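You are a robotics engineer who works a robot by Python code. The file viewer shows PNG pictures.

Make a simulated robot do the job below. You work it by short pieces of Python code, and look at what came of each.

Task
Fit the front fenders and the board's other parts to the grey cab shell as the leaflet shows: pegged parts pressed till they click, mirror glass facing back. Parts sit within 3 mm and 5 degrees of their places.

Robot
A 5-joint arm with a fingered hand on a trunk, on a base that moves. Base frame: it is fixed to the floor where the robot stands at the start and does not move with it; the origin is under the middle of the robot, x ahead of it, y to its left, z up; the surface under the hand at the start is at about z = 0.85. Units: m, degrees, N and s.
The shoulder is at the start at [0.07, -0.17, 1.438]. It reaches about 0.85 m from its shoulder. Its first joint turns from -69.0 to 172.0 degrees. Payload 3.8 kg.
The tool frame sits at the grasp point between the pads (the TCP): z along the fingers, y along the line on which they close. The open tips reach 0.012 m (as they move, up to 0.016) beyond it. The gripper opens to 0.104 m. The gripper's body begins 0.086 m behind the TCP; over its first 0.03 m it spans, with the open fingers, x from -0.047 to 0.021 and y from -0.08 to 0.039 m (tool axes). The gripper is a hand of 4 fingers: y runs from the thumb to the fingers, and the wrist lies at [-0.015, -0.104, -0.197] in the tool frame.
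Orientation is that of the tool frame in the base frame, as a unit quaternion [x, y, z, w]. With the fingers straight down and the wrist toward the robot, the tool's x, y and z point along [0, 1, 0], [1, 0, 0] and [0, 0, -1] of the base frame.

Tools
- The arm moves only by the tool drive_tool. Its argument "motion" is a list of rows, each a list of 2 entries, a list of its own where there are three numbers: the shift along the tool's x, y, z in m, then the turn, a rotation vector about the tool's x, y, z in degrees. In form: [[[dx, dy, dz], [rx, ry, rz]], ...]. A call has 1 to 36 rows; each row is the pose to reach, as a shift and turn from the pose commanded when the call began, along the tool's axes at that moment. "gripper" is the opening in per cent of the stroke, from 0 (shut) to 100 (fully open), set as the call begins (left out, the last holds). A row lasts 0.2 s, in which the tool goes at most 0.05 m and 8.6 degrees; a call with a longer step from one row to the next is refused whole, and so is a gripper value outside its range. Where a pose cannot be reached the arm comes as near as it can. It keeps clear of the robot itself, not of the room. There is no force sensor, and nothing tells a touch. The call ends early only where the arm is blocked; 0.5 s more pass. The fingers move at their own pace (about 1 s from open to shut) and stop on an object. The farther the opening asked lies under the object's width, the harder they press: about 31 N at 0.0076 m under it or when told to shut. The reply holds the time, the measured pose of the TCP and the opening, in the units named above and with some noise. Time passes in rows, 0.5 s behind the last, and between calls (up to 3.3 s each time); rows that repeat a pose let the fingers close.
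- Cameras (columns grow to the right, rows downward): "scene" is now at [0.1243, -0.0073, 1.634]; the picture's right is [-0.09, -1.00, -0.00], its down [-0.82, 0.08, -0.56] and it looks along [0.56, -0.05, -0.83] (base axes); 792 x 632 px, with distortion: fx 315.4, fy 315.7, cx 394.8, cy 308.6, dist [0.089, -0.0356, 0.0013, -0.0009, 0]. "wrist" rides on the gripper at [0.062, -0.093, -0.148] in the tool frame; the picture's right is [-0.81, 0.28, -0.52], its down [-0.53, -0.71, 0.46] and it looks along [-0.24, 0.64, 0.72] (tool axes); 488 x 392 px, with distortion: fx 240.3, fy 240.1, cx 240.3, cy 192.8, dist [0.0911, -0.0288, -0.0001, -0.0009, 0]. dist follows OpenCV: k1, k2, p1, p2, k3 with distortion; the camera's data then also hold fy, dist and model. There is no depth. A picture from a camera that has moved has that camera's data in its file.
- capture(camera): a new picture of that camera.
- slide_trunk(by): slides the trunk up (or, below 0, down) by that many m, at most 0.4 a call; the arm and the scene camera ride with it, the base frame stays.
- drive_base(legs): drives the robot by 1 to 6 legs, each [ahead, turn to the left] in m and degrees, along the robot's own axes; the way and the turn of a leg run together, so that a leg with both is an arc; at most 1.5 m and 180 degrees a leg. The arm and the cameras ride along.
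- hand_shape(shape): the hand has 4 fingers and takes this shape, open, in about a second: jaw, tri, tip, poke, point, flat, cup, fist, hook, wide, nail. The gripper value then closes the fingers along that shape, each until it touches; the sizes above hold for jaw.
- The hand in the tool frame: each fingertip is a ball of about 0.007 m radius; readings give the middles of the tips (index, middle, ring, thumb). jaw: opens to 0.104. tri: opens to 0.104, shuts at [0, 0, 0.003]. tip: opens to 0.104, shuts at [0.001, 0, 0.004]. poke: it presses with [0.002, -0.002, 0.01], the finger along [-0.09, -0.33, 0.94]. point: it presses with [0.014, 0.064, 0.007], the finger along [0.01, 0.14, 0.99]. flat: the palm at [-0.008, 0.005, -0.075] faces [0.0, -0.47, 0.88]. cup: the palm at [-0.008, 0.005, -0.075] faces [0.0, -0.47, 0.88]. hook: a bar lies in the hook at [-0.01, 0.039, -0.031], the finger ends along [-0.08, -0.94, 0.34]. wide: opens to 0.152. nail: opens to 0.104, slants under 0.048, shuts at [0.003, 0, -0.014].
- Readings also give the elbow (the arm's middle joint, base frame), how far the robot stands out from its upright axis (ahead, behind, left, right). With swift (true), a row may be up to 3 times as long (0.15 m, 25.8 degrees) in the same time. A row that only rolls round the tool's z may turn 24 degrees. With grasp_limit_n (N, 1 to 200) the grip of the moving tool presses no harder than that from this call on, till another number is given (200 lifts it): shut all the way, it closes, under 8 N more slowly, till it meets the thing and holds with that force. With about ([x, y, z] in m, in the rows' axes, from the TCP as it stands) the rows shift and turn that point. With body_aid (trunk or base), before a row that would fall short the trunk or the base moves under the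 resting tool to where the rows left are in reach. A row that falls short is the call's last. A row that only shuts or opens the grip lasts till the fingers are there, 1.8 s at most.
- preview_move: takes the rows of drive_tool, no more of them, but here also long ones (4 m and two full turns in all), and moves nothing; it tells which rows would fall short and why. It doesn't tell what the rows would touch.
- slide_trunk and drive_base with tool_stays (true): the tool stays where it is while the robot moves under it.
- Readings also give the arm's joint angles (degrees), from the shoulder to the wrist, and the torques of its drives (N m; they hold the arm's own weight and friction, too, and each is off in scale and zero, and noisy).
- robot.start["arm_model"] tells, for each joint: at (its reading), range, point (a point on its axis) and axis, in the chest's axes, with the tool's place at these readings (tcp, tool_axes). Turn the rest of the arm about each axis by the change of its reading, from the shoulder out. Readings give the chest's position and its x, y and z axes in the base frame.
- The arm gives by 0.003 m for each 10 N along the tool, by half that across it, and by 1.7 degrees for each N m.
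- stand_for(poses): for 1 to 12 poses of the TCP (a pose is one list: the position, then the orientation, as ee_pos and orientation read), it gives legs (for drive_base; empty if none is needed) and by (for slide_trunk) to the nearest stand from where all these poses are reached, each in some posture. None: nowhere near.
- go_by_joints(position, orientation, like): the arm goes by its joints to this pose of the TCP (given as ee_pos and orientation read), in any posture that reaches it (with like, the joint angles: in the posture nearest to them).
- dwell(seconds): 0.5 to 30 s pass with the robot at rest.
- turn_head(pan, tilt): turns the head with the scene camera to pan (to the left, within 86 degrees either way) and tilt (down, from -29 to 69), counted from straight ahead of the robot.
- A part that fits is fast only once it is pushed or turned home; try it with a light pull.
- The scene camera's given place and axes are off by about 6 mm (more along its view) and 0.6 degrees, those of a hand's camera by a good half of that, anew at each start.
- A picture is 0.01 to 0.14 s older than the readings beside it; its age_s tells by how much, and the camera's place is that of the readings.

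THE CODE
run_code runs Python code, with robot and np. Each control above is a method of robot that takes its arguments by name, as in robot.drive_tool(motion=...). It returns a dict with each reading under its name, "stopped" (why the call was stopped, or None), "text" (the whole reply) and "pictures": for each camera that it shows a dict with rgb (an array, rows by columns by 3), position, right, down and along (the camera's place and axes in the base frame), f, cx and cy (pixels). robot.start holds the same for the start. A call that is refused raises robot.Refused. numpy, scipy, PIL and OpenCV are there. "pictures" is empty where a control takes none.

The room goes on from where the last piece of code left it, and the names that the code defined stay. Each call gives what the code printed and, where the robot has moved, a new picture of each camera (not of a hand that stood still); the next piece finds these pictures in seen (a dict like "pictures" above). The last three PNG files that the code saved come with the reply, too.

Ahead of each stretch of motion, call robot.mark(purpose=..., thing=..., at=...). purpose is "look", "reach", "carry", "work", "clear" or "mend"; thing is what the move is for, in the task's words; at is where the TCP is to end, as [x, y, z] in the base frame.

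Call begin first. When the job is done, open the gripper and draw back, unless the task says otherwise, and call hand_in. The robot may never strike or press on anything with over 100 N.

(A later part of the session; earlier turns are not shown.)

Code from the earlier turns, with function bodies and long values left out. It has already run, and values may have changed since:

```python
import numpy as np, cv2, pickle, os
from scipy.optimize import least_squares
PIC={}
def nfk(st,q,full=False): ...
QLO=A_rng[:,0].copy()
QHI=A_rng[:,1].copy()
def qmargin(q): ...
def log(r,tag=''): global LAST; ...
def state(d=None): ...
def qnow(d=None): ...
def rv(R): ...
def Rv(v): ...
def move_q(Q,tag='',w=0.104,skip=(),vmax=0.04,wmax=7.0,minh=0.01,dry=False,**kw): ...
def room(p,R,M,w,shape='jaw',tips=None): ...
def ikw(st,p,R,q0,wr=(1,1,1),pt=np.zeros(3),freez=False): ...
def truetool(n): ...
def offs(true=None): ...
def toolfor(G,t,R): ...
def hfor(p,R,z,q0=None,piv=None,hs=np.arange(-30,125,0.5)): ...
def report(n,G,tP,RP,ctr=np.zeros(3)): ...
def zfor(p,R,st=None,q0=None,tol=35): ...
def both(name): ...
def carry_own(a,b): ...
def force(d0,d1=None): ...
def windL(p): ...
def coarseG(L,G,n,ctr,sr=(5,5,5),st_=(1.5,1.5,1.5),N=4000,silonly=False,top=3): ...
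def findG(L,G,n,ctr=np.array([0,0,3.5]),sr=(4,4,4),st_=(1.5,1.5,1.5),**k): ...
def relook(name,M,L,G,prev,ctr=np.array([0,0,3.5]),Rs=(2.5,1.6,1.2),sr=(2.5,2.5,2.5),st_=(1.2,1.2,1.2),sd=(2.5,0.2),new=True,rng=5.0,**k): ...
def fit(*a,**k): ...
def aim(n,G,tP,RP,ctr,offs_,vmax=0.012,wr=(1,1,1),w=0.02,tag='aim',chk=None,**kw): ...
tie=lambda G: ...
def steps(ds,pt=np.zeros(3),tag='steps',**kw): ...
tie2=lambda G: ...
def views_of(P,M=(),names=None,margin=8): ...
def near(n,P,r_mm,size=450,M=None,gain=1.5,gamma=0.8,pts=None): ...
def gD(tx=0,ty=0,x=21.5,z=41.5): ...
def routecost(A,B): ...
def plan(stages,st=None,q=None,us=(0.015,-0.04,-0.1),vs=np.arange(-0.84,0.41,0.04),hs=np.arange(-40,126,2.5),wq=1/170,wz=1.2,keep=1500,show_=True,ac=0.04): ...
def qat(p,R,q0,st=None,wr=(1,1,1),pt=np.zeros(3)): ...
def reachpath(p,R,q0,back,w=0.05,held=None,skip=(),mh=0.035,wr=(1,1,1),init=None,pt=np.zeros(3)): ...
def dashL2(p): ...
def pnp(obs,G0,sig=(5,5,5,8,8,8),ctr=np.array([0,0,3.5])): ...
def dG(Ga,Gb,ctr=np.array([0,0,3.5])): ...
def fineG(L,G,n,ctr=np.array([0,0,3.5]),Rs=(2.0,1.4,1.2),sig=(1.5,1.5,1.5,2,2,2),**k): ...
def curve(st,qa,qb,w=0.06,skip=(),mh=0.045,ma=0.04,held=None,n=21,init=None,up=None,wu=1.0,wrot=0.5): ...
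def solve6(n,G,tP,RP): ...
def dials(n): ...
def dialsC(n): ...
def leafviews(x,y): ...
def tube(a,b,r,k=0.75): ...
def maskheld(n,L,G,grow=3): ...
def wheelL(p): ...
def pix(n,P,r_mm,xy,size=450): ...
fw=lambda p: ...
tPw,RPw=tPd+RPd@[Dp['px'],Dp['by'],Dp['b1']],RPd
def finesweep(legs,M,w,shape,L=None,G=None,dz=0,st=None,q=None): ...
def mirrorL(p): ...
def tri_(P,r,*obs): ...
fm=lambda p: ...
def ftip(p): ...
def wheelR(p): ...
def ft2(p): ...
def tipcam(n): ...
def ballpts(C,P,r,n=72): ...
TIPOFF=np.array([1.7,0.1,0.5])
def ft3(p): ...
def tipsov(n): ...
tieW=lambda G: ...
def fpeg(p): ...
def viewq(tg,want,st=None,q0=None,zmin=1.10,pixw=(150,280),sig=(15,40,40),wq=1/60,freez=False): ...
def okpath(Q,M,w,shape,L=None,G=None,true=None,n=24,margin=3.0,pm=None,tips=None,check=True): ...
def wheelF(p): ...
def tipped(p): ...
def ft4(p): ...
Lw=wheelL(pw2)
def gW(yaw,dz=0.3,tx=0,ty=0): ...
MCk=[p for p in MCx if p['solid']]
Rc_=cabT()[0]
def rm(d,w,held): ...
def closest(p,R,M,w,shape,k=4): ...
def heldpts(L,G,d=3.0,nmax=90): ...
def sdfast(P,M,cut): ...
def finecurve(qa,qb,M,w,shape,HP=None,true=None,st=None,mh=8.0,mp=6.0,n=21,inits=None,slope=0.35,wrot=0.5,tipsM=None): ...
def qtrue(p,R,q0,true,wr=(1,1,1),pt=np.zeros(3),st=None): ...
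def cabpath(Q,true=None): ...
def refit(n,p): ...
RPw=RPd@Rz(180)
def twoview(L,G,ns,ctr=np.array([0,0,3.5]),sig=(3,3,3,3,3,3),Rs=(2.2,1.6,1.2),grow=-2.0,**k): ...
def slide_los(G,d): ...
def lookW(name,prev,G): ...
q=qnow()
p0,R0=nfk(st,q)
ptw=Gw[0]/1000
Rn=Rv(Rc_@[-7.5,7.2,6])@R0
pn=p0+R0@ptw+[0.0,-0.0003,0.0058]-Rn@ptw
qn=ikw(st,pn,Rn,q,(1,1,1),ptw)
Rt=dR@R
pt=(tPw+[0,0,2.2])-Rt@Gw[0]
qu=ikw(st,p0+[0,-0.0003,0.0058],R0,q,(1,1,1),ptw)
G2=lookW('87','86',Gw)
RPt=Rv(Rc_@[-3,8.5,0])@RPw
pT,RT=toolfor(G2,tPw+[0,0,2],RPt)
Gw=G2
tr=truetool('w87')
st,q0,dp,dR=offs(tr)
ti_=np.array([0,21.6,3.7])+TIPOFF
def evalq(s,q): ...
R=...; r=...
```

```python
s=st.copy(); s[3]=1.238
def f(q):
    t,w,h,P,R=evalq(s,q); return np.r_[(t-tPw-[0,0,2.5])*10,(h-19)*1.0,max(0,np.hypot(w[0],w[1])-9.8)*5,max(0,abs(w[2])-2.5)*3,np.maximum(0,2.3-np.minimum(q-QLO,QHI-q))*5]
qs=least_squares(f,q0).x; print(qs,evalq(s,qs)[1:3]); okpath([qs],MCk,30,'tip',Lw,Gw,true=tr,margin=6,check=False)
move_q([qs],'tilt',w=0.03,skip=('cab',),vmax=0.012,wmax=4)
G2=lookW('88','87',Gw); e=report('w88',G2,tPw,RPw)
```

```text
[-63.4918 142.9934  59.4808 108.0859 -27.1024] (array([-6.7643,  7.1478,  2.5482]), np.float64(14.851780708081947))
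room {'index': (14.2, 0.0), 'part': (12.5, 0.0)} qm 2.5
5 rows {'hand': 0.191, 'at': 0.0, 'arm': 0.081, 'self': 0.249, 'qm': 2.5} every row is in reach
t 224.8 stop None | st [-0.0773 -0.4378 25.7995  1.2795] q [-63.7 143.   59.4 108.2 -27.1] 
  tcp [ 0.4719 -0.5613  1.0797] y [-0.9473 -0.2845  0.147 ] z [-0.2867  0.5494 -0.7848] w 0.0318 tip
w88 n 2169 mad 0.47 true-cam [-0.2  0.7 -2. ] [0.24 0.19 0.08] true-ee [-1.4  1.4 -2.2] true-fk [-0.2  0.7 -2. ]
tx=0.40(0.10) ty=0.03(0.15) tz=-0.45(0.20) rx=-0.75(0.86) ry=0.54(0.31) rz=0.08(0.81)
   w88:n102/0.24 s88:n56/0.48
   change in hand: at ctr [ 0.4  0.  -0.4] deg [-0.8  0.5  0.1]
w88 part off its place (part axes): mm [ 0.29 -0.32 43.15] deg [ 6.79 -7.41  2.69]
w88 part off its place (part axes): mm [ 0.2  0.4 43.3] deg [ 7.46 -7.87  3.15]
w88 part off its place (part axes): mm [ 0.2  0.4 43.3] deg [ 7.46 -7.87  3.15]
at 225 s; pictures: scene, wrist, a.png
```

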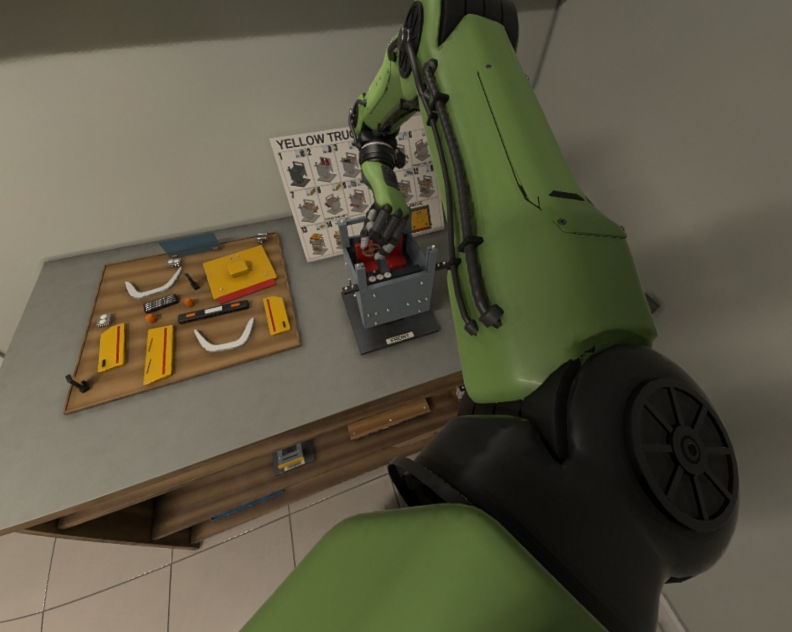

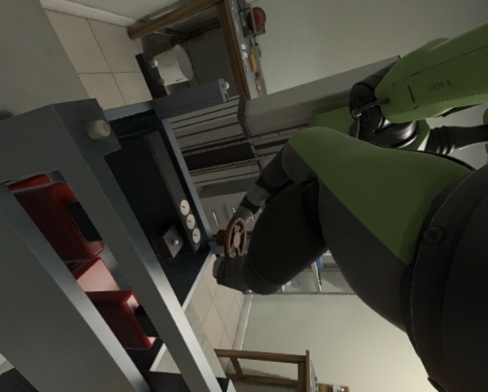

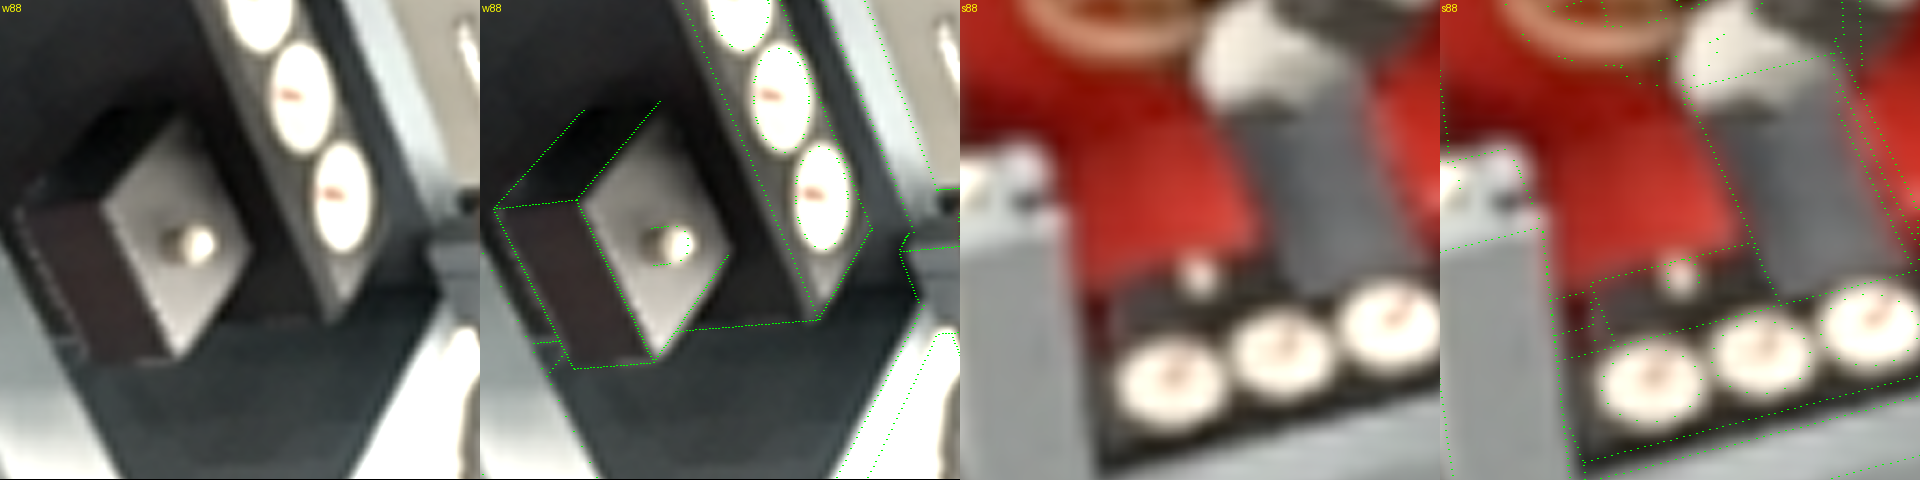

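```python
Gw=(0.5*(Gw[0]+G2[0]),Rv(0.5*rv(G2[1]@Gw[1].T))@Gw[1]); d0=LAST
r=log(robot.slide_trunk(by=-0.0355),'trunk'); print(r['stopped'],state(),force(d0)); G2=lookW('89','88',Gw)
```

```text
None [-0.0778 -0.4386 25.7995  1.2415] [-0.1  1.7 -1.1]
w89 n 1542 mad 0.40 true-cam [-0.1  0.9 -0.1] [0.04 0.4  0.07] true-ee [-0.7  2.  -0.2] true-fk [-0.1  0.9 -0.1]
tx=-0.13(0.35) ty=-0.56(0.44) tz=0.38(0.23) rx=0.93(1.47) ry=-0.98(1.34) rz=-0.09(1.62)
   w89:n5/0.56 s89:n55/0.33
   change in hand: at ctr [-0.1 -0.6  0.4] deg [ 0.9 -1.  -0.1]
w89 part off its place (part axes): mm [0.9  0.7  9.35] deg [ 7.08 -7.87  2.88]
w89 part off its place (part axes): mm [ 0.42 -0.03  8.99] deg [ 5.95 -7.4   2.28]
at 226 s; pictures: scene, wrist, a.png
```

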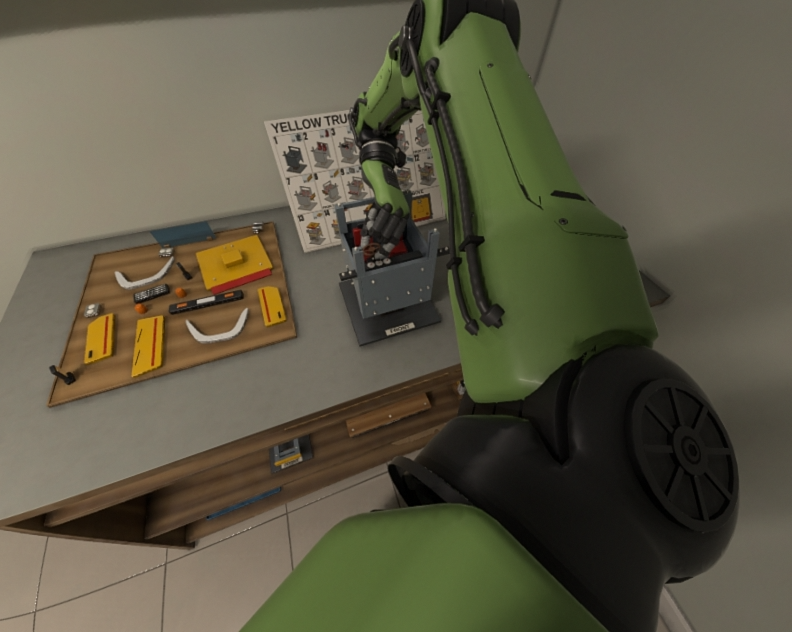

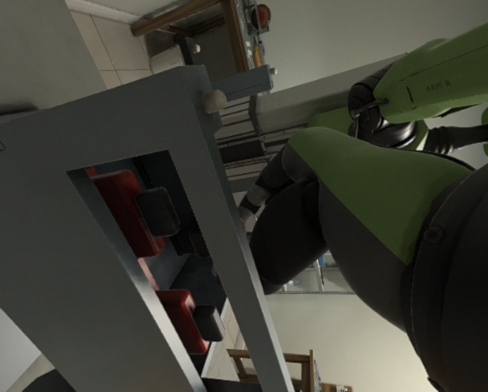

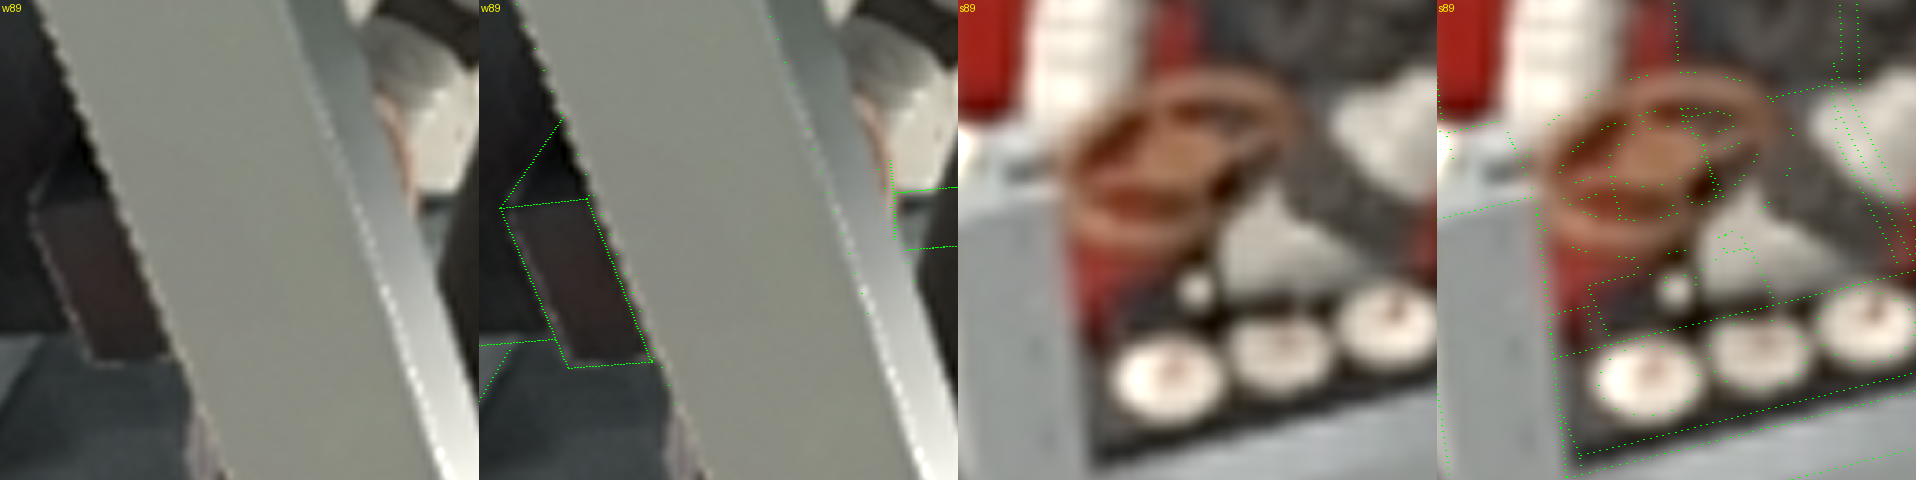

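```python
d0=LAST; r=log(robot.slide_trunk(by=-0.0055),'trunk'); print(r['stopped'],state(),force(d0),r['fingertips']); G2=lookW('90','89',Gw)
```

```text
None [-0.0778 -0.4385 25.7995  1.2355] [ 0.3 -0.9 -0.2] [[0.0005, 0.017, 0.0032], [-0.0078, -0.0042, -0.0537], [-0.0251, -0.006, -0.0611], [0.0007, -0.0203, 0.0024]]
w90 n 1548 mad 0.42 true-cam [-0.4  0.9 -1.5] [0.11 0.33 0.  ] true-ee [-0.7  1.1 -1.2] true-fk [-0.4  0.9 -1.5]
tx=-1.76(0.37) ty=-0.08(0.47) tz=1.19(0.33) rx=0.83(1.62) ry=-0.82(1.53) rz=-0.31(1.69)
   w90:n11/0.84 s90:n50/0.95
   change in hand: at ctr [-1.8 -0.1  1.2] deg [ 0.8 -0.8 -0.3]
w90 part off its place (part axes): mm [1.2  0.4  3.76] deg [ 7.04 -7.93  2.82]
w90 part off its place (part axes): mm [ 1.62 -1.9   3.82] deg [ 6.04 -7.35  2.47]
at 228 s; pictures: scene, wrist, a.png
```

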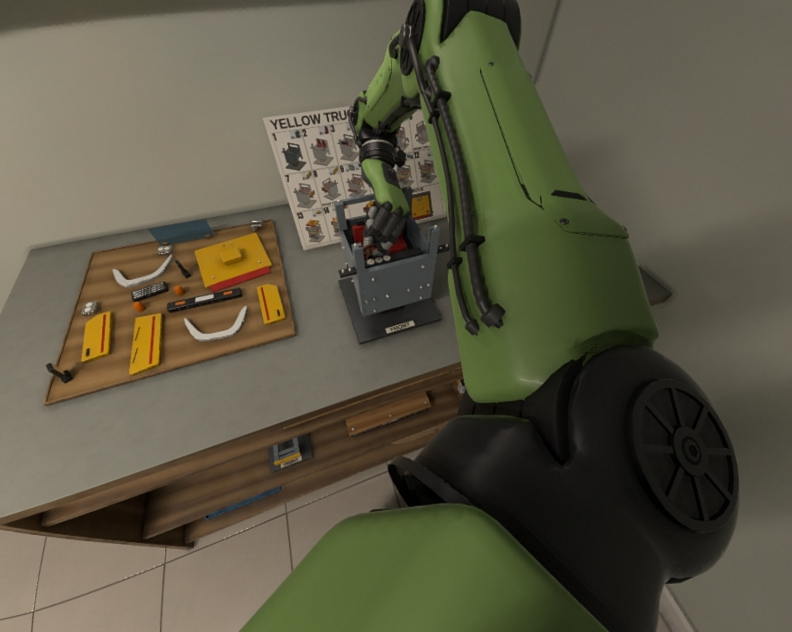

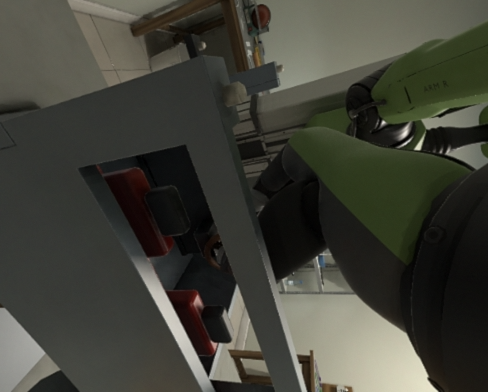

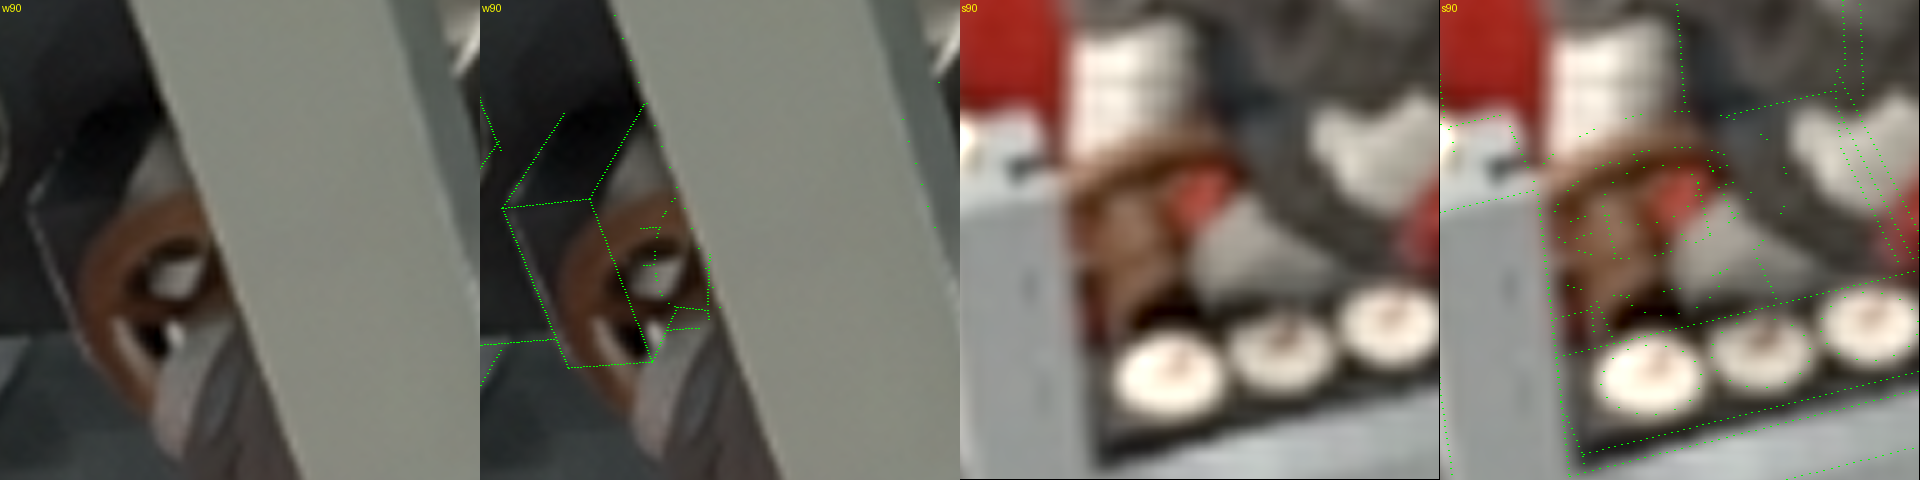

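```python
import datetime
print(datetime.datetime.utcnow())
import inspect
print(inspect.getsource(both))
both('91')
print(state() if callable(state) else state)
```

```text
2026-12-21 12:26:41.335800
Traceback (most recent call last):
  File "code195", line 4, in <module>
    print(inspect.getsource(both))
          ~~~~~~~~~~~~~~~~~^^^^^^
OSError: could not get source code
at 228 s; pictures: none, as the robot has not moved
```

```python
import subprocess
print(subprocess.run("ls -la /workdir | head -50; grep -n -A14 'def both' /workdir/lib*.py | tail -40",shell=True,capture_output=True,text=True).stdout)
both('91')
```

```text
total 370928
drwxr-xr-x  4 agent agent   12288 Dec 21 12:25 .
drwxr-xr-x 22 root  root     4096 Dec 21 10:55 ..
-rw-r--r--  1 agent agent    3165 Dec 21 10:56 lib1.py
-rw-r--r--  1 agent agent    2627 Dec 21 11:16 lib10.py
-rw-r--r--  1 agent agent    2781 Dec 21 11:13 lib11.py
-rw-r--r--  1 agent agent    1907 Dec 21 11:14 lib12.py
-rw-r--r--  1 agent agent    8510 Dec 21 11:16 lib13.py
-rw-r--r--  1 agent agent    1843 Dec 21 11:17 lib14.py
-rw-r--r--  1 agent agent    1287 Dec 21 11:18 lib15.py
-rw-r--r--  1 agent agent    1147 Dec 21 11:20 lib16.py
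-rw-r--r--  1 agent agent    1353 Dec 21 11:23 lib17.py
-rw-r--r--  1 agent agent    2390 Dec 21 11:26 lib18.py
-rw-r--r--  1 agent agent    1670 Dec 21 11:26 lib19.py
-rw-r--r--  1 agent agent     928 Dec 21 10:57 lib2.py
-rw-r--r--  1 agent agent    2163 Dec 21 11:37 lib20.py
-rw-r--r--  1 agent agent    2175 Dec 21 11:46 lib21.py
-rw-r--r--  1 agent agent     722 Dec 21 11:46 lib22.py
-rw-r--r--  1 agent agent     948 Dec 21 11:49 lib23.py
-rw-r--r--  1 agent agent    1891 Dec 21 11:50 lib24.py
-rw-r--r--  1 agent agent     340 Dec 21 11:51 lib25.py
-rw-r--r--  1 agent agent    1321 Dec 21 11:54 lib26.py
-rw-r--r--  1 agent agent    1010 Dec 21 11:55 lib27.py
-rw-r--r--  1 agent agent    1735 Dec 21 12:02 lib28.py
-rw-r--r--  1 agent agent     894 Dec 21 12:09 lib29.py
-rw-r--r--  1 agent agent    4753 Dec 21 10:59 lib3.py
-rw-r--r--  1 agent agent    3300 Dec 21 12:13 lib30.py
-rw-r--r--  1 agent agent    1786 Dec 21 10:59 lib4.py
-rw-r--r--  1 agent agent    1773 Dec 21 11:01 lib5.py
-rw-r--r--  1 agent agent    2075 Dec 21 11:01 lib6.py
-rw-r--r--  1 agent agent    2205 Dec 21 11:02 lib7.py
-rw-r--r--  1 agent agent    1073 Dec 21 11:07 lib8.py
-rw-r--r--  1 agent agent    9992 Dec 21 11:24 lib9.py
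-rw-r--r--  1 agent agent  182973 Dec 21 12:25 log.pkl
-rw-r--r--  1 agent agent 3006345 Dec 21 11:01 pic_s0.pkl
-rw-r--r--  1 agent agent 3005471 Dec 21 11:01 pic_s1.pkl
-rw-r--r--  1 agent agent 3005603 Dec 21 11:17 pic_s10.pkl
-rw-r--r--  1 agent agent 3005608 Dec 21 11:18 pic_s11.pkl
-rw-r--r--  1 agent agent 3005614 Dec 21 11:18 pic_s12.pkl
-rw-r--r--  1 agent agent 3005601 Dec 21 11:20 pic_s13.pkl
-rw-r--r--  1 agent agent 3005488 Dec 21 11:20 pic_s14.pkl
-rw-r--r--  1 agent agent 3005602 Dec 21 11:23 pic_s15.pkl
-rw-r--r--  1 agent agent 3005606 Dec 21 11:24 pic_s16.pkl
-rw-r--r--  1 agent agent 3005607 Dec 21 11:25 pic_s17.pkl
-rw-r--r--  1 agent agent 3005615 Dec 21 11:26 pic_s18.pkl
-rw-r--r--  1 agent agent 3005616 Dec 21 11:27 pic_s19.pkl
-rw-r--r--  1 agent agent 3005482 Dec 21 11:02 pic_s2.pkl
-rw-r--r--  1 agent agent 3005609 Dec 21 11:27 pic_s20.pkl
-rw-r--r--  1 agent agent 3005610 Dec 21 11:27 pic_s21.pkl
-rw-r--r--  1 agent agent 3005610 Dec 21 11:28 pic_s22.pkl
/workdir/lib13.py:17:def both(name):
/workdir/lib13.py-18-    w=snap('wrist','w'+name); s=snap('scene','s'+name); automask(w); automask(s,toolof(w)); return w,s
/workdir/lib13.py-19-def cam10(c,d):
/workdir/lib13.py-20-    o=adj(c,d[:6]); o['f']=c['f']+d[6]; o['fy']=c['fy']+d[6]; o['cx']=c['cx']+d[7]; o['cy']=c['cy']+d[8]; o['dist']=c['dist']+np.array([d[9]/100,0,0,0,0]); return o
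/workdir/lib13.py-21-def cal(c):
/workdir/lib13.py-22-    if isinstance(c,str): c=PIC[c]
/workdir/lib13.py-23-    d=np.zeros(10); k=CAL[c['cam']]; d[:len(k)]=k
/workdir/lib13.py-24-    if c.get('own') is not None: d[:6]+=c['own']
/workdir/lib13.py-25-    return cam10(c,d)
/workdir/lib13.py-26-class Ob:
/workdir/lib13.py-27-    def __init__(s,name,fn,p,sig,skip=(),until=None,pts=None): s.name=name; s.fn=fn; s.p=dict(p); s.p0=dict(p); s.sig=dict(sig); s.skip=set(skip); s.pts=pts
/workdir/lib13.py-28-    def M(s): return s.fn(s.p)
/workdir/lib13.py-29-def joint(obs,views,Rs=(2,1.5,1.2),sw=(2,0.15),ss=(1,0.05),intr=0.01,fixcal=False,its=3,step=2.0,occ=(),verbose=True,cap=150):
/workdir/lib13.py-30-    off={}; n=20+6*len(views)
/workdir/lib13.py-31-    for o in obs: off[o.name]=n; n+=len(o.sig)
--
/workdir/lib19.py:7:def both(name):
/workdir/lib19.py-8-    w=snap('wrist','w'+name); usefk(w); s=snap('scene','s'+name); automask(w); automask(s,toolof(w)); return w,s
/workdir/lib19.py-9-def tool(): return nfk(state(),qnow())
/workdir/lib19.py-10-def carry_own(a,b):
/workdir/lib19.py-11-    pt,_=truetool(a); d=PIC[a]['read']; pf,_=nfk(state(d),qnow(d)); return np.r_[camR(PIC[b]).T@(pt-pf)*1000,0,0,0]
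/workdir/lib19.py-12-def shift(dC,n=1,hold=0,tag='shift',pt=np.zeros(3),**kw):
/workdir/lib19.py-13-    """shift the commanded tool by dC (mm, C axes) in n rows, staying on the arm's reachable set"""
/workdir/lib19.py-14-    st=state(); q=qnow(); p0,R0=nfk(st,q); Ps=[];Rs=[]
/workdir/lib19.py-15-    for t in np.linspace(0,1,n+1)[1:]:
/workdir/lib19.py-16-        q=ikw(st,p0+np.array(dC,float)*t/1000,R0,q,pt=pt); p,R=nfk(st,q); Ps.append(p); Rs.append(R)
/workdir/lib19.py-17-    Ps+=[Ps[-1]]*hold; Rs+=[Rs[-1]]*hold
/workdir/lib19.py-18-    r=run_rows((p0,R0),Ps,Rs,tag,**kw); p1,R1=nfk(state(),qnow()); print(tag,'asked',np.round(dC,1),'went',((p1+R1@pt-p0-R0@pt)*1000).round(1),'w',r['gripper_width'],r['stopped'],'tq',np.array(r['joint torques'])[JI]); return r
/workdir/lib19.py-19-def force(d0,d1=None):
/workdir/lib19.py-20-    """rough force on the tool (N, C axes) from the change of the torques"""
/workdir/lib19.py-21-    d1=d1 or LAST; st=state(d1); q=qnow(d1); p=nfk(st,q)[0]; J=np.array([(nfk(st,q+0.01*e)[0]-p)/np.radians(0.01) for e in np.eye(5)])
--
/workdir/lib5.py:31:def both(name): return snap('wrist','w'+name),snap('scene','s'+name)
/workdir/lib5.py-32-def mark(purpose,thing,at): robot.mark(purpose=purpose,thing=thing,at=[round(float(x),3) for x in frC(at)])
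/workdir/lib5.py-33-def wcam(p,R):
/workdir/lib5.py-34-    c=dict(WC0); c['position']=p+R@WC0['position']
/workdir/lib5.py-35-    for k in ['right','down','along']: c[k]=R@WC0[k]
/workdir/lib5.py-36-    return c
at 230 s; pictures: none, as the robot has not moved
```

```python
import os
from PIL import Image
txt=''
for i in range(1,31):
    txt+=f'\n# ---- lib{i}\n'+open(f'/workdir/lib{i}.py').read()
print(len(txt))
lines=txt.split('\n'); k=0; cur=''
for l in lines:
    if len(cur)+len(l)>14000:
        open(f'/workdir/all{k}.txt','w').write(cur); k+=1; cur=''
    cur+=l+'\n'
open(f'/workdir/all{k}.txt','w').write(cur); print(k)
Image.fromarray(PIC['w91']['rgb']).resize((976,784),Image.LANCZOS).save('/workdir/a.png')
Image.fromarray(PIC['s91']['rgb']).resize((1188,948),Image.LANCZOS).save('/workdir/b.png')
print(LAST['text'])
```

```text
70175
5
Traceback (most recent call last):
  File "code197", line 13, in <module>
    Image.fromarray(PIC['w91']['rgb']).resize((976,784),Image.LANCZOS).save('/workdir/a.png')
    ~~~~~~~~~~~~~~~^^^^^^^^^^^^^^^^^^^
TypeError: Cannot handle this data type: (1, 1, 3), <f4
at 230 s; pictures: none, as the robot has not moved
```

View /workdir/all0.txt

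```text
     1	
     2	# ---- lib1
     3	
     4	import numpy as np, cv2, pickle, os
     5	from PIL import Image, ImageDraw
     6	from scipy.spatial.transform import Rotation as Rot
     7	from scipy.optimize import least_squares
     8	np.set_printoptions(precision=4,suppress=True,linewidth=160)
     9	def unit(v):
    10	    v=np.asarray(v,float); return v/np.linalg.norm(v)
    11	def camR(c):
    12	    M=np.array([c['right'],c['down'],c['along']],float).T
    13	    U,_,Vt=np.linalg.svd(M); return U@Vt
    14	def camK(c): return np.array([[c['f'],0,c['cx']],[0,c['fy'],c['cy']],[0,0,1.]])
    15	def proj(c,P):
    16	    P=np.atleast_2d(np.asarray(P,float)); Q=(P-c['position'])@camR(c)
    17	    x=Q[:,0]/Q[:,2]; y=Q[:,1]/Q[:,2]; k1,k2,p1,p2,k3=c['dist']; r2=x*x+y*y
    18	    r2c=np.minimum(r2,2.8)
    19	    d=1+k1*r2c+k2*r2c**2+k3*r2c**3
    20	    xd=x*d+2*p1*x*y+p2*(r2+2*x*x); yd=y*d+p1*(r2+2*y*y)+2*p2*x*y
    21	    return np.stack([c['f']*xd+c['cx'],c['fy']*yd+c['cy']],1)
    22	def rays(c,uv):
    23	    uv=np.atleast_2d(np.asarray(uv,float))
    24	    xd=(uv[:,0]-c['cx'])/c['f']; yd=(uv[:,1]-c['cy'])/c['fy']; k1,k2,p1,p2,k3=c['dist']
    25	    x=xd.copy(); y=yd.copy()
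    26	    for i in range(20):
    27	        r2=x*x+y*y; d=1+k1*r2+k2*r2**2+k3*r2**3
    28	        x=(xd-2*p1*x*y-p2*(r2+2*x*x))/d; y=(yd-p1*(r2+2*y*y)-2*p2*x*y)/d
    29	    D=np.stack([x,y,np.ones_like(x)],1)@camR(c).T
    30	    return D/np.linalg.norm(D,axis=1,keepdims=True)
    31	def onz(c,uv,z):
    32	    D=rays(c,uv); t=(z-c['position'][2])/D[:,2]; return c['position']+D*t[:,None]
    33	def onplane(c,uv,p,n):
    34	    D=rays(c,uv); n=np.asarray(n,float); t=((np.asarray(p)-c['position'])@n)/(D@n); return c['position']+D*t[:,None]
    35	def tri(obs):
    36	    A=np.zeros((3,3)); b=np.zeros(3)
    37	    for c,uv in obs:
    38	        d=rays(c,uv)[0]; M=np.eye(3)-np.outer(d,d); A+=M; b+=M@c['position']
    39	    P=np.linalg.solve(A,b)
    40	    return P,[ (proj(c,P)[0]-np.asarray(uv)).round(2) for c,uv in obs]
    41	def crop(img,x0,y0,x1,y1,s,name,gain=1.0,gamma=1.0,grid=0,pts=None,lines=None):
    42	    if isinstance(img,dict): img=img['rgb']
    43	    a=np.asarray(img,np.float32)
    44	    W=int((x1-x0)*s); H=int((y1-y0)*s)
    45	    # output pixel (i) shows source coordinate x0+i/s
    46	    M=np.array([[1/s,0,x0],[0,1/s,y0]],float)
    47	    o=cv2.warpAffine(a,M,(W,H),flags=cv2.INTER_CUBIC|cv2.WARP_INVERSE_MAP)
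    48	    o=(np.clip(o*gain/255,0,1)**gamma*255).astype(np.uint8)
    49	    im=Image.fromarray(o); d=ImageDraw.Draw(im)
    50	    if grid:
    51	        for x in range(int(np.ceil(x0/grid))*grid,int(x1),grid):
    52	            d.line([((x-x0)*s,0),((x-x0)*s,8)],fill=(0,255,255)); d.text(((x-x0)*s+2,8),str(x),fill=(0,255,255))
    53	            for y in range(int(np.ceil(y0/grid))*grid,int(y1),grid):
    54	                X=(x-x0)*s;Y=(y-y0)*s; d.line([(X-2,Y),(X+2,Y)],fill=(0,255,255)); d.line([(X,Y-2),(X,Y+2)],fill=(0,255,255))
    55	        for y in range(int(np.ceil(y0/grid))*grid,int(y1),grid):
    56	            d.line([(0,(y-y0)*s),(8,(y-y0)*s)],fill=(0,255,255)); d.text((10,(y-y0)*s-5),str(y),fill=(0,255,255))
    57	    if pts is not None:
    58	        for p in np.atleast_2d(pts):
    59	            X=(p[0]-x0)*s;Y=(p[1]-y0)*s; d.ellipse([X-2,Y-2,X+2,Y+2],outline=(255,0,255))
    60	    if lines is not None:
    61	        for L in lines:
    62	            col=(0,255,0)
    63	            if isinstance(L,tuple): L,col=L
    64	            d.line([((p[0]-x0)*s,(p[1]-y0)*s) for p in L],fill=col)
    65	    if name: im.save(name)
    66	    return im
    67	
    68	# ---- lib2
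    69	
    70	AM=robot.start['arm_model']
    71	JI=[0,1,3,5,6]
    72	A_at=np.array(AM['at'])[JI]; A_pt=np.array(AM['point'])[JI]; A_ax=np.array([unit(AM['axis'][i]) for i in JI]); A_rng=np.array(AM['range'])[JI]
    73	T_tcp=np.array(AM['tcp']); _U,_,_V=np.linalg.svd(np.array(AM['tool_axes']).T); T_R=_U@_V
    74	def rotm(ax,a):
    75	    x,y,z=ax; c=np.cos(a); s=np.sin(a); C=1-c
    76	    return np.array([[c+x*x*C,x*y*C-z*s,x*z*C+y*s],[y*x*C+z*s,c+y*y*C,y*z*C-x*s],[z*x*C-y*s,z*y*C+x*s,c+z*z*C]])
    77	def Rz(a): return rotm((0,0,1.),np.radians(a))
    78	def Rx(a): return rotm((1.,0,0),np.radians(a))
    79	def Ry(a): return rotm((0,1.,0),np.radians(a))
    80	def fk(q,full=False):
    81	    R=np.eye(3); t=np.zeros(3); pts=[]; axs=[]
    82	    for i in range(5):
    83	        pts.append(R@A_pt[i]+t); axs.append(R@A_ax[i])
    84	        Ri=rotm(A_ax[i],np.radians(q[i]-A_at[i])); ti=A_pt[i]-Ri@A_pt[i]
    85	        t=R@ti+t; R=R@Ri
    86	    if full: return R@T_tcp+t,R@T_R,np.array(pts),np.array(axs)
    87	    return R@T_tcp+t,R@T_R
    88	
    89	# ---- lib3
    90	
    91	CA=17.6; RC=Rz(CA)
    92	def toC(P): return np.asarray(P)@RC
    93	def frC(P): return np.asarray(P)@RC.T
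    94	# ---------- nominal analytic arm, vectorised; all planning is in the counter frame C ----------
    95	S0=np.array([0.0699,-0.1692,0.0]); E0=np.array([0.0297,0,-0.3394]); F0=np.array([0.2835,0,-0.0297])
    96	Rt0=np.array([[0,1,0],[0.6018,0,0.7986],[0.7986,0,-0.6018]]).T; Rt0=Rot.from_matrix(Rt0).as_matrix()
    97	TW=np.array([0.2203,0.0150,-0.0353]); W_t=-Rt0.T@TW; A_t=Rt0.T@np.array([1.,0,0])
    98	CAM_t=np.array([0.062,-0.093,-0.148])
    99	def vRy(a):
   100	    c=np.cos(a);s=np.sin(a);o=np.zeros_like(a);l=o+1
   101	    return np.stack([np.stack([c,o,s],-1),np.stack([o,l,o],-1),np.stack([-s,o,c],-1)],-2)
   102	def vRx(a):
   103	    c=np.cos(a);s=np.sin(a);o=np.zeros_like(a);l=o+1
   104	    return np.stack([np.stack([l,o,o],-1),np.stack([o,c,-s],-1),np.stack([o,s,c],-1)],-2)
   105	def vRz(a):
   106	    c=np.cos(a);s=np.sin(a);o=np.zeros_like(a);l=o+1
   107	    return np.stack([np.stack([c,-s,o],-1),np.stack([s,c,o],-1),np.stack([o,o,l],-1)],-2)
   108	def mv(R,v): return np.einsum('...ij,...j->...i',R,v)
   109	def mtv(R,v): return np.einsum('...ji,...j->...i',R,v)
   110	def wrap(a): return (a+180)%360-180
   111	def nfk(st,q,full=False):
   112	    st=np.asarray(st,float); q=np.radians(np.asarray(q,float))
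   113	    Rb=vRz(np.radians(st[...,2])); o=np.stack([st[...,0],st[...,1],st[...,3]],-1)
   114	    S=o+mv(Rb,S0); R1=Rb@vRy(-q[...,0])@vRx(-q[...,1]); E=S+mv(R1,E0)
   115	    R2=R1@vRy(-(q[...,2]-np.pi/2)); W=E+mv(R2,F0); R3=R2@vRy(-q[...,3])@vRx(q[...,4])
   116	    p=W+mv(R3,TW); R=R3@Rt0
   117	    return (p,R,S,E,W) if full else (p,R)
   118	LE=np.linalg.norm(E0); LF=np.linalg.norm(F0)
   119	aE=np.arctan2(E0[0],-E0[2]); aF=np.arctan2(F0[0],-F0[2])
   120	def nik(st,p,R,br):
   121	    """wrist point exact; returns q, out-of-plane residual (deg), ok"""
   122	    st=np.asarray(st,float)
   123	    Rb=vRz(np.radians(st[...,2])); o=np.stack([st[...,0],st[...,1],st[...,3]],-1)
   124	    W=mtv(Rb,p+mv(R,W_t)-o)-S0; Rl=np.swapaxes(Rb,-1,-2)@R@Rt0.T
   125	    d2=(W**2).sum(-1); c=(d2-LE**2-LF**2)/(2*LE*LF); ok=np.abs(c)<1
   126	    g=np.arccos(np.clip(c,-1,1)); q4=g+aE-aF+np.pi/2
   127	    w=E0+mv(vRy(-(q4-np.pi/2)),F0)
   128	    s=W[...,1]/w[...,2]; ok=ok&(np.abs(s)<1); q2=np.arcsin(np.clip(s,-1,1))
   129	    if br: q2=np.pi-q2
   130	    zz=w[...,2]*np.cos(q2)
   131	    q1=np.arctan2(W[...,0],-W[...,2])-np.arctan2(w[...,0],-zz)
   132	    R2=vRy(-q1)@vRx(-q2)@vRy(-(q4-np.pi/2)); M=np.swapaxes(R2,-1,-2)@Rl
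   133	    res=np.degrees(np.arcsin(np.clip(M[...,1,0],-1,1))); q6=np.arctan2(M[...,2,0],M[...,0,0]); q7=np.arctan2(-M[...,1,2],M[...,1,1])
   134	    q=np.degrees(np.stack([q1,q2,q4,q6,q7],-1)); q[...,0]=wrap(q[...,0]-50)+50
   135	    return q,res,ok
   136	QLO=A_rng[:,0].copy(); QHI=A_rng[:,1].copy()
   137	def qmargin(q): return np.minimum(q-QLO,QHI-q).min(-1)
   138	# ---------- clearance ----------
   139	OBS=dict(table=([0.305,-1.25,0.0],[1.0,0.22,0.85]),wall=([0.995,-2,0],[2,2,3]),rwall=([-2,-2,0],[2,-1.23,3]),shelf=([0.68,-1.3,1.45],[1,0.3,1.65]),
   140	  cab=([0.425,-0.70,0.85],[0.61,-0.50,1.125]),printer=([0.38,-1.11,0.85],[0.55,-0.925,0.95]),tray=([0.60,-1.13,0.85],[0.80,-0.92,0.89]),parts=([0.485,-0.385,0.85],[0.92,0.066,0.93]))
   141	def boxd(P,lo,hi):
   142	    lo=np.asarray(lo);hi=np.asarray(hi); d=np.maximum(lo-P,P-hi)
   143	    return np.linalg.norm(np.maximum(d,0),axis=-1)+np.minimum(d.max(-1),0)
   144	LF_o=np.array([0.758,-0.445,0.85]); LF_R=np.array([[0,-1,0],[0.518,0,0.855],[-0.855,0,0.518]]).T
   145	def envd(P,skip=()):
   146	    D=[boxd(P,*b) for n,b in OBS.items() if n not in skip]
   147	    if 'leaf' not in skip: D.append(boxd((P-LF_o)@LF_R,[0,0,-0.01],[0.45,0.312,0]))
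   148	    return np.min(D,0)
   149	def handsph(w=0.104):
   150	    h=w/2+0.007; L=[]
   151	    for x in (0.006,-0.011,-0.028):
   152	        L+=[(x,h,0.003,0.009),(x,0.35*0.045+0.85*h,-0.025,0.011),(x,0.025+0.55*h,-0.05,0.012),(x,0.028,-0.085,0.014)]
   153	    L+=[(0,-h,0.003,0.009),(0,-0.015-0.75*h,-0.025,0.012),(0,-0.025-0.45*h,-0.055,0.015),(0,-0.055,-0.09,0.022)]
   154	    for x in (0.0,-0.027):
   155	        L+=[(x,0.01,-0.1,0.024),(x,-0.025,-0.115,0.026),(x,-0.055,-0.125,0.026)]
   156	    L+=[(-0.015,-0.07,-0.152,0.04),(*CAM_t,0.022),(*(CAM_t+np.array([0.005,-0.013,-0.015])),0.022)]
   157	    return np.array(L)
   158	def bodysph(st,q,w=0.104):
   159	    p,R,S,E,W=nfk(st,q,True); H=handsph(w)
   160	    hp=p[...,None,:]+np.einsum('...ij,kj->...ki',R,H[:,:3])
   161	    ts=np.linspace(0,1,6)[:,None]
   162	    ap=np.concatenate([S[...,None,:]+ts*(E-S)[...,None,:],E[...,None,:]+ts*(W-E)[...,None,:]],-2)
   163	    ar=np.r_[np.full(6,0.07),np.linspace(0.062,0.046,6)]
   164	    return hp,H[:,3],ap,ar
   165	def clear(st,q,w=0.104,skip=()):
   166	    hp,hr,ap,ar=bodysph(st,q,w)
   167	    return (envd(hp,skip)-hr).min(-1),(envd(ap)-ar).min(-1)
   168	def selfd(st,q):
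   169	    st=np.asarray(st,float); s0_=np.zeros_like(st)
   170	    hp,hr,ap,ar=bodysph(s0_,q)
   171	    P=np.concatenate([hp,ap[...,5:,:]],-2); r=np.r_[hr,ar[5:]]
   172	    return (np.minimum(boxd(P,[-0.13,-0.13,-0.6],[0.12,0.13,0.08]),np.linalg.norm(P-np.array([0.02,0,0.2]),axis=-1)-0.13)-r).min(-1)
   173	
   174	# ---- lib4
   175	
   176	def Ryz(y,z):
   177	    z=unit(z); y=np.asarray(y,float); y=unit(y-z*(y@z)); return np.array([np.cross(y,z),y,z]).T
   178	def Down(yaw): return Ryz([np.cos(np.radians(yaw)),np.sin(np.radians(yaw)),0],[0,0,-1])
   179	ZG=np.arange(0.85,1.481,0.03)
   180	def base_ok(u,v):
   181	    d=boxd(np.stack([u,v,np.full_like(u,0.3)],-1),[0.335,-1.25,0],[1,0.21,0.85])
   182	    return (d>=0.3099)&(v>-0.86)&(u<0.6)
   183	def roots(B,p,R,w=0.06,skip=(),mm=6,hc=0.0,ac=0.03,brs=(0,1)):
   184	    """B: N x 3 (u,v,heading). returns rows [index,z,q1..q5,slope deg/cm,hand clear,arm clear]"""
   185	    out=[]; B=np.atleast_2d(B)
   186	    Wp=p+R@W_t; Sh=B[:,:2]+mv(vRz(np.radians(B[:,2])),S0)[:,:2]
   187	    idx=np.nonzero(np.linalg.norm(Sh-Wp[:2],axis=1)<0.625)[0]
   188	    if not len(idx): return np.zeros((0,10))
   189	    st=np.concatenate([np.repeat(B[idx,None,:],len(ZG),1),np.broadcast_to(ZG[None,:,None],(len(idx),len(ZG),1))],-1)
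   190	    for br in brs:
   191	        q,res,ok=nik(st,p,R,br)
   192	        m=ok[:,1:]&ok[:,:-1]&(res[:,1:]*res[:,:-1]<=0)&(qmargin(q[:,1:])>-15)
   193	        i,j=np.nonzero(m)
   194	        if not len(i): continue
   195	        za=ZG[j].copy(); zb=ZG[j+1].copy(); ra=res[i,j]; rb=res[i,j+1]; sl=(rb-ra)/3; s=st[i,j].copy()
   196	        for it in range(3):
   197	            s[:,3]=za+(zb-za)*ra/(ra-rb+1e-12); qq,r,o=nik(s,p,R,br); k=r*ra>0
   198	            za=np.where(k,s[:,3],za); ra=np.where(k,r,ra); zb=np.where(k,zb,s[:,3]); rb=np.where(k,rb,r)
   199	        g=o&(np.abs(r)<0.2)&(qmargin(qq)>mm)
   200	        if not g.any(): continue
   201	        s=s[g];qq=qq[g]; h,a=clear(s,qq,w,skip); sd=selfd(s,qq); g2=(h>hc)&(a>ac)&(sd>0.01)
   202	        out.append(np.column_stack([idx[i[g]],s[:,3],qq,sl[g],h,a])[g2])
   203	    return np.concatenate(out) if out else np.zeros((0,10))
   204	def bgrid(us,vs,hs):
   205	    G=np.array(np.meshgrid(us,vs,hs,indexing='ij'),float).reshape(3,-1).T
   206	    return G[base_ok(G[:,0],G[:,1])]
   207	
   208	# ---- lib5
   209	
   210	def log(r,tag=''):
   211	    global LAST
   212	    d={k:v for k,v in r.items() if k not in('pictures',)}; d['tag']=tag
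   213	    if 'ee_pos' in d:
   214	        LAST=d; LOG.append(d); pickle.dump(LOG,open('/workdir/log.pkl','wb'))
   215	    return r
   216	def state(d=None):
   217	    d=d or LAST; c=toC(d['chest position']); ax=d['chest axes'][0]
   218	    return np.array([c[0],c[1],np.degrees(np.arctan2(ax[1],ax[0]))-CA,c[2]])
   219	def qnow(d=None): return np.array((d or LAST)['joint angles'])[JI]
   220	def ee(d=None):
   221	    d=d or LAST; return toC(d['ee_pos']),RC.T@Rot.from_quat(d['orientation']).as_matrix()
   222	def rv(R): return np.degrees(Rot.from_matrix(R).as_rotvec())
   223	def Rv(v): return Rot.from_rotvec(np.radians(v)).as_matrix()
   224	def rel(p,R,p0,R0): return [[float(x) for x in R0.T@(p-p0)],[float(x) for x in rv(R0.T@R)]]
   225	def show(r=None):
   226	    p,R=ee(); d=LAST
   227	    print('t',d['t'],'stop',d['stopped'],'| st',state(),'q',qnow(),'\n  tcp',p,'y',R[:,1],'z',R[:,2],'w',d['gripper_width'],d['shape'])
   228	def cC(c):
   229	    c=dict(c)
   230	    for k in ['position','right','down','along']: c[k]=toC(c[k])
   231	    return c
   232	def snap(cam,name=None,n=None):
   233	    n=n or (8 if cam=='wrist' else 3)
   234	    ps=[robot.capture(camera=cam)['pictures'][cam] for i in range(n)]
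   235	    c=cC(ps[-1]); c['rgb']=np.mean([p['rgb'].astype(np.float32) for p in ps],0); c['cam']=cam; c['read']=LAST; c['name']=name
   236	    if name:
   237	        PIC[name]=c; s=dict(c); s['rgb']=c['rgb'].astype(np.float16); pickle.dump(s,open('/workdir/pic_%s.pkl'%name,'wb'))
   238	    return c
   239	def both(name): return snap('wrist','w'+name),snap('scene','s'+name)
   240	def mark(purpose,thing,at): robot.mark(purpose=purpose,thing=thing,at=[round(float(x),3) for x in frC(at)])
   241	def wcam(p,R):
   242	    c=dict(WC0); c['position']=p+R@WC0['position']
   243	    for k in ['right','down','along']: c[k]=R@WC0[k]
   244	    return c
   245	
   246	# ---- lib6
   247	
   248	def lookq(st,tgt,campos,pix,w=0.104,skip=(),mh=0.03,seeds=None,nseed=40,wp=1.0,freez=False,qref=None,wq=0.0):
   249	    """joints that put the wrist camera near campos with tgt at pixel pix"""
   250	    c0=dict(WC0); dt=rays(c0,pix)[0]; res=[]
   251	    rng=np.random.default_rng(0)
   252	    def f(x):
   253	        s=np.array(st,float); q=x[:5]
   254	        if freez: s[3]=x[5]/100
   255	        p,R=nfk(s,q); cp=p+R@WC0['position']; h,a=clear(s,q,w,skip)
   256	        r=[*(wp*(cp-campos)/0.02),*((R@dt-unit(tgt-cp))/0.05),max(0,mh-h)/0.002,max(0,0.04-a)/0.003,max(0,0.03-selfd(s,q))/0.003,*(np.maximum(0,8-np.minimum(q-QLO,QHI-q)))]
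   257	        if qref is not None: r+=list(wq*(q-qref)/30)
   258	        if freez: r+=[max(0,s[3]-1.47)/0.002]
   259	        return r
   260	    for k in range(nseed if seeds is None else len(seeds)):
   261	        x0=rng.uniform(QLO+10,QHI-10) if seeds is None else np.array(seeds[k],float)
   262	        if freez: x0=np.r_[x0,st[3]*100]
   263	        try: o=least_squares(f,x0,max_nfev=40)
   264	        except Exception: continue
   265	        if all(np.abs(o.x-x).max()>8 for _,x in res): res.append((o.cost,o.x))
   266	    res.sort(key=lambda t:t[0]); return res
   267	def sketch(c,name=None,s=1.5):
   268	    im=Image.fromarray(cv2.resize(np.where(HANDMASK[...,None],90,255).astype(np.uint8).repeat(3,2),None,fx=s,fy=s)); d=ImageDraw.Draw(im)
   269	    def seg(a,b,col):
   270	        P=np.linspace(a,b,12); k=(P-c['position'])@c['along']>0.45*np.linalg.norm(P-c['position'],axis=1)
   271	        if k.sum()>1: d.line([tuple(x*s) for x in proj(c,P[k])],fill=col)
   272	    def box(lo,hi,col):
   273	        import itertools
   274	
```

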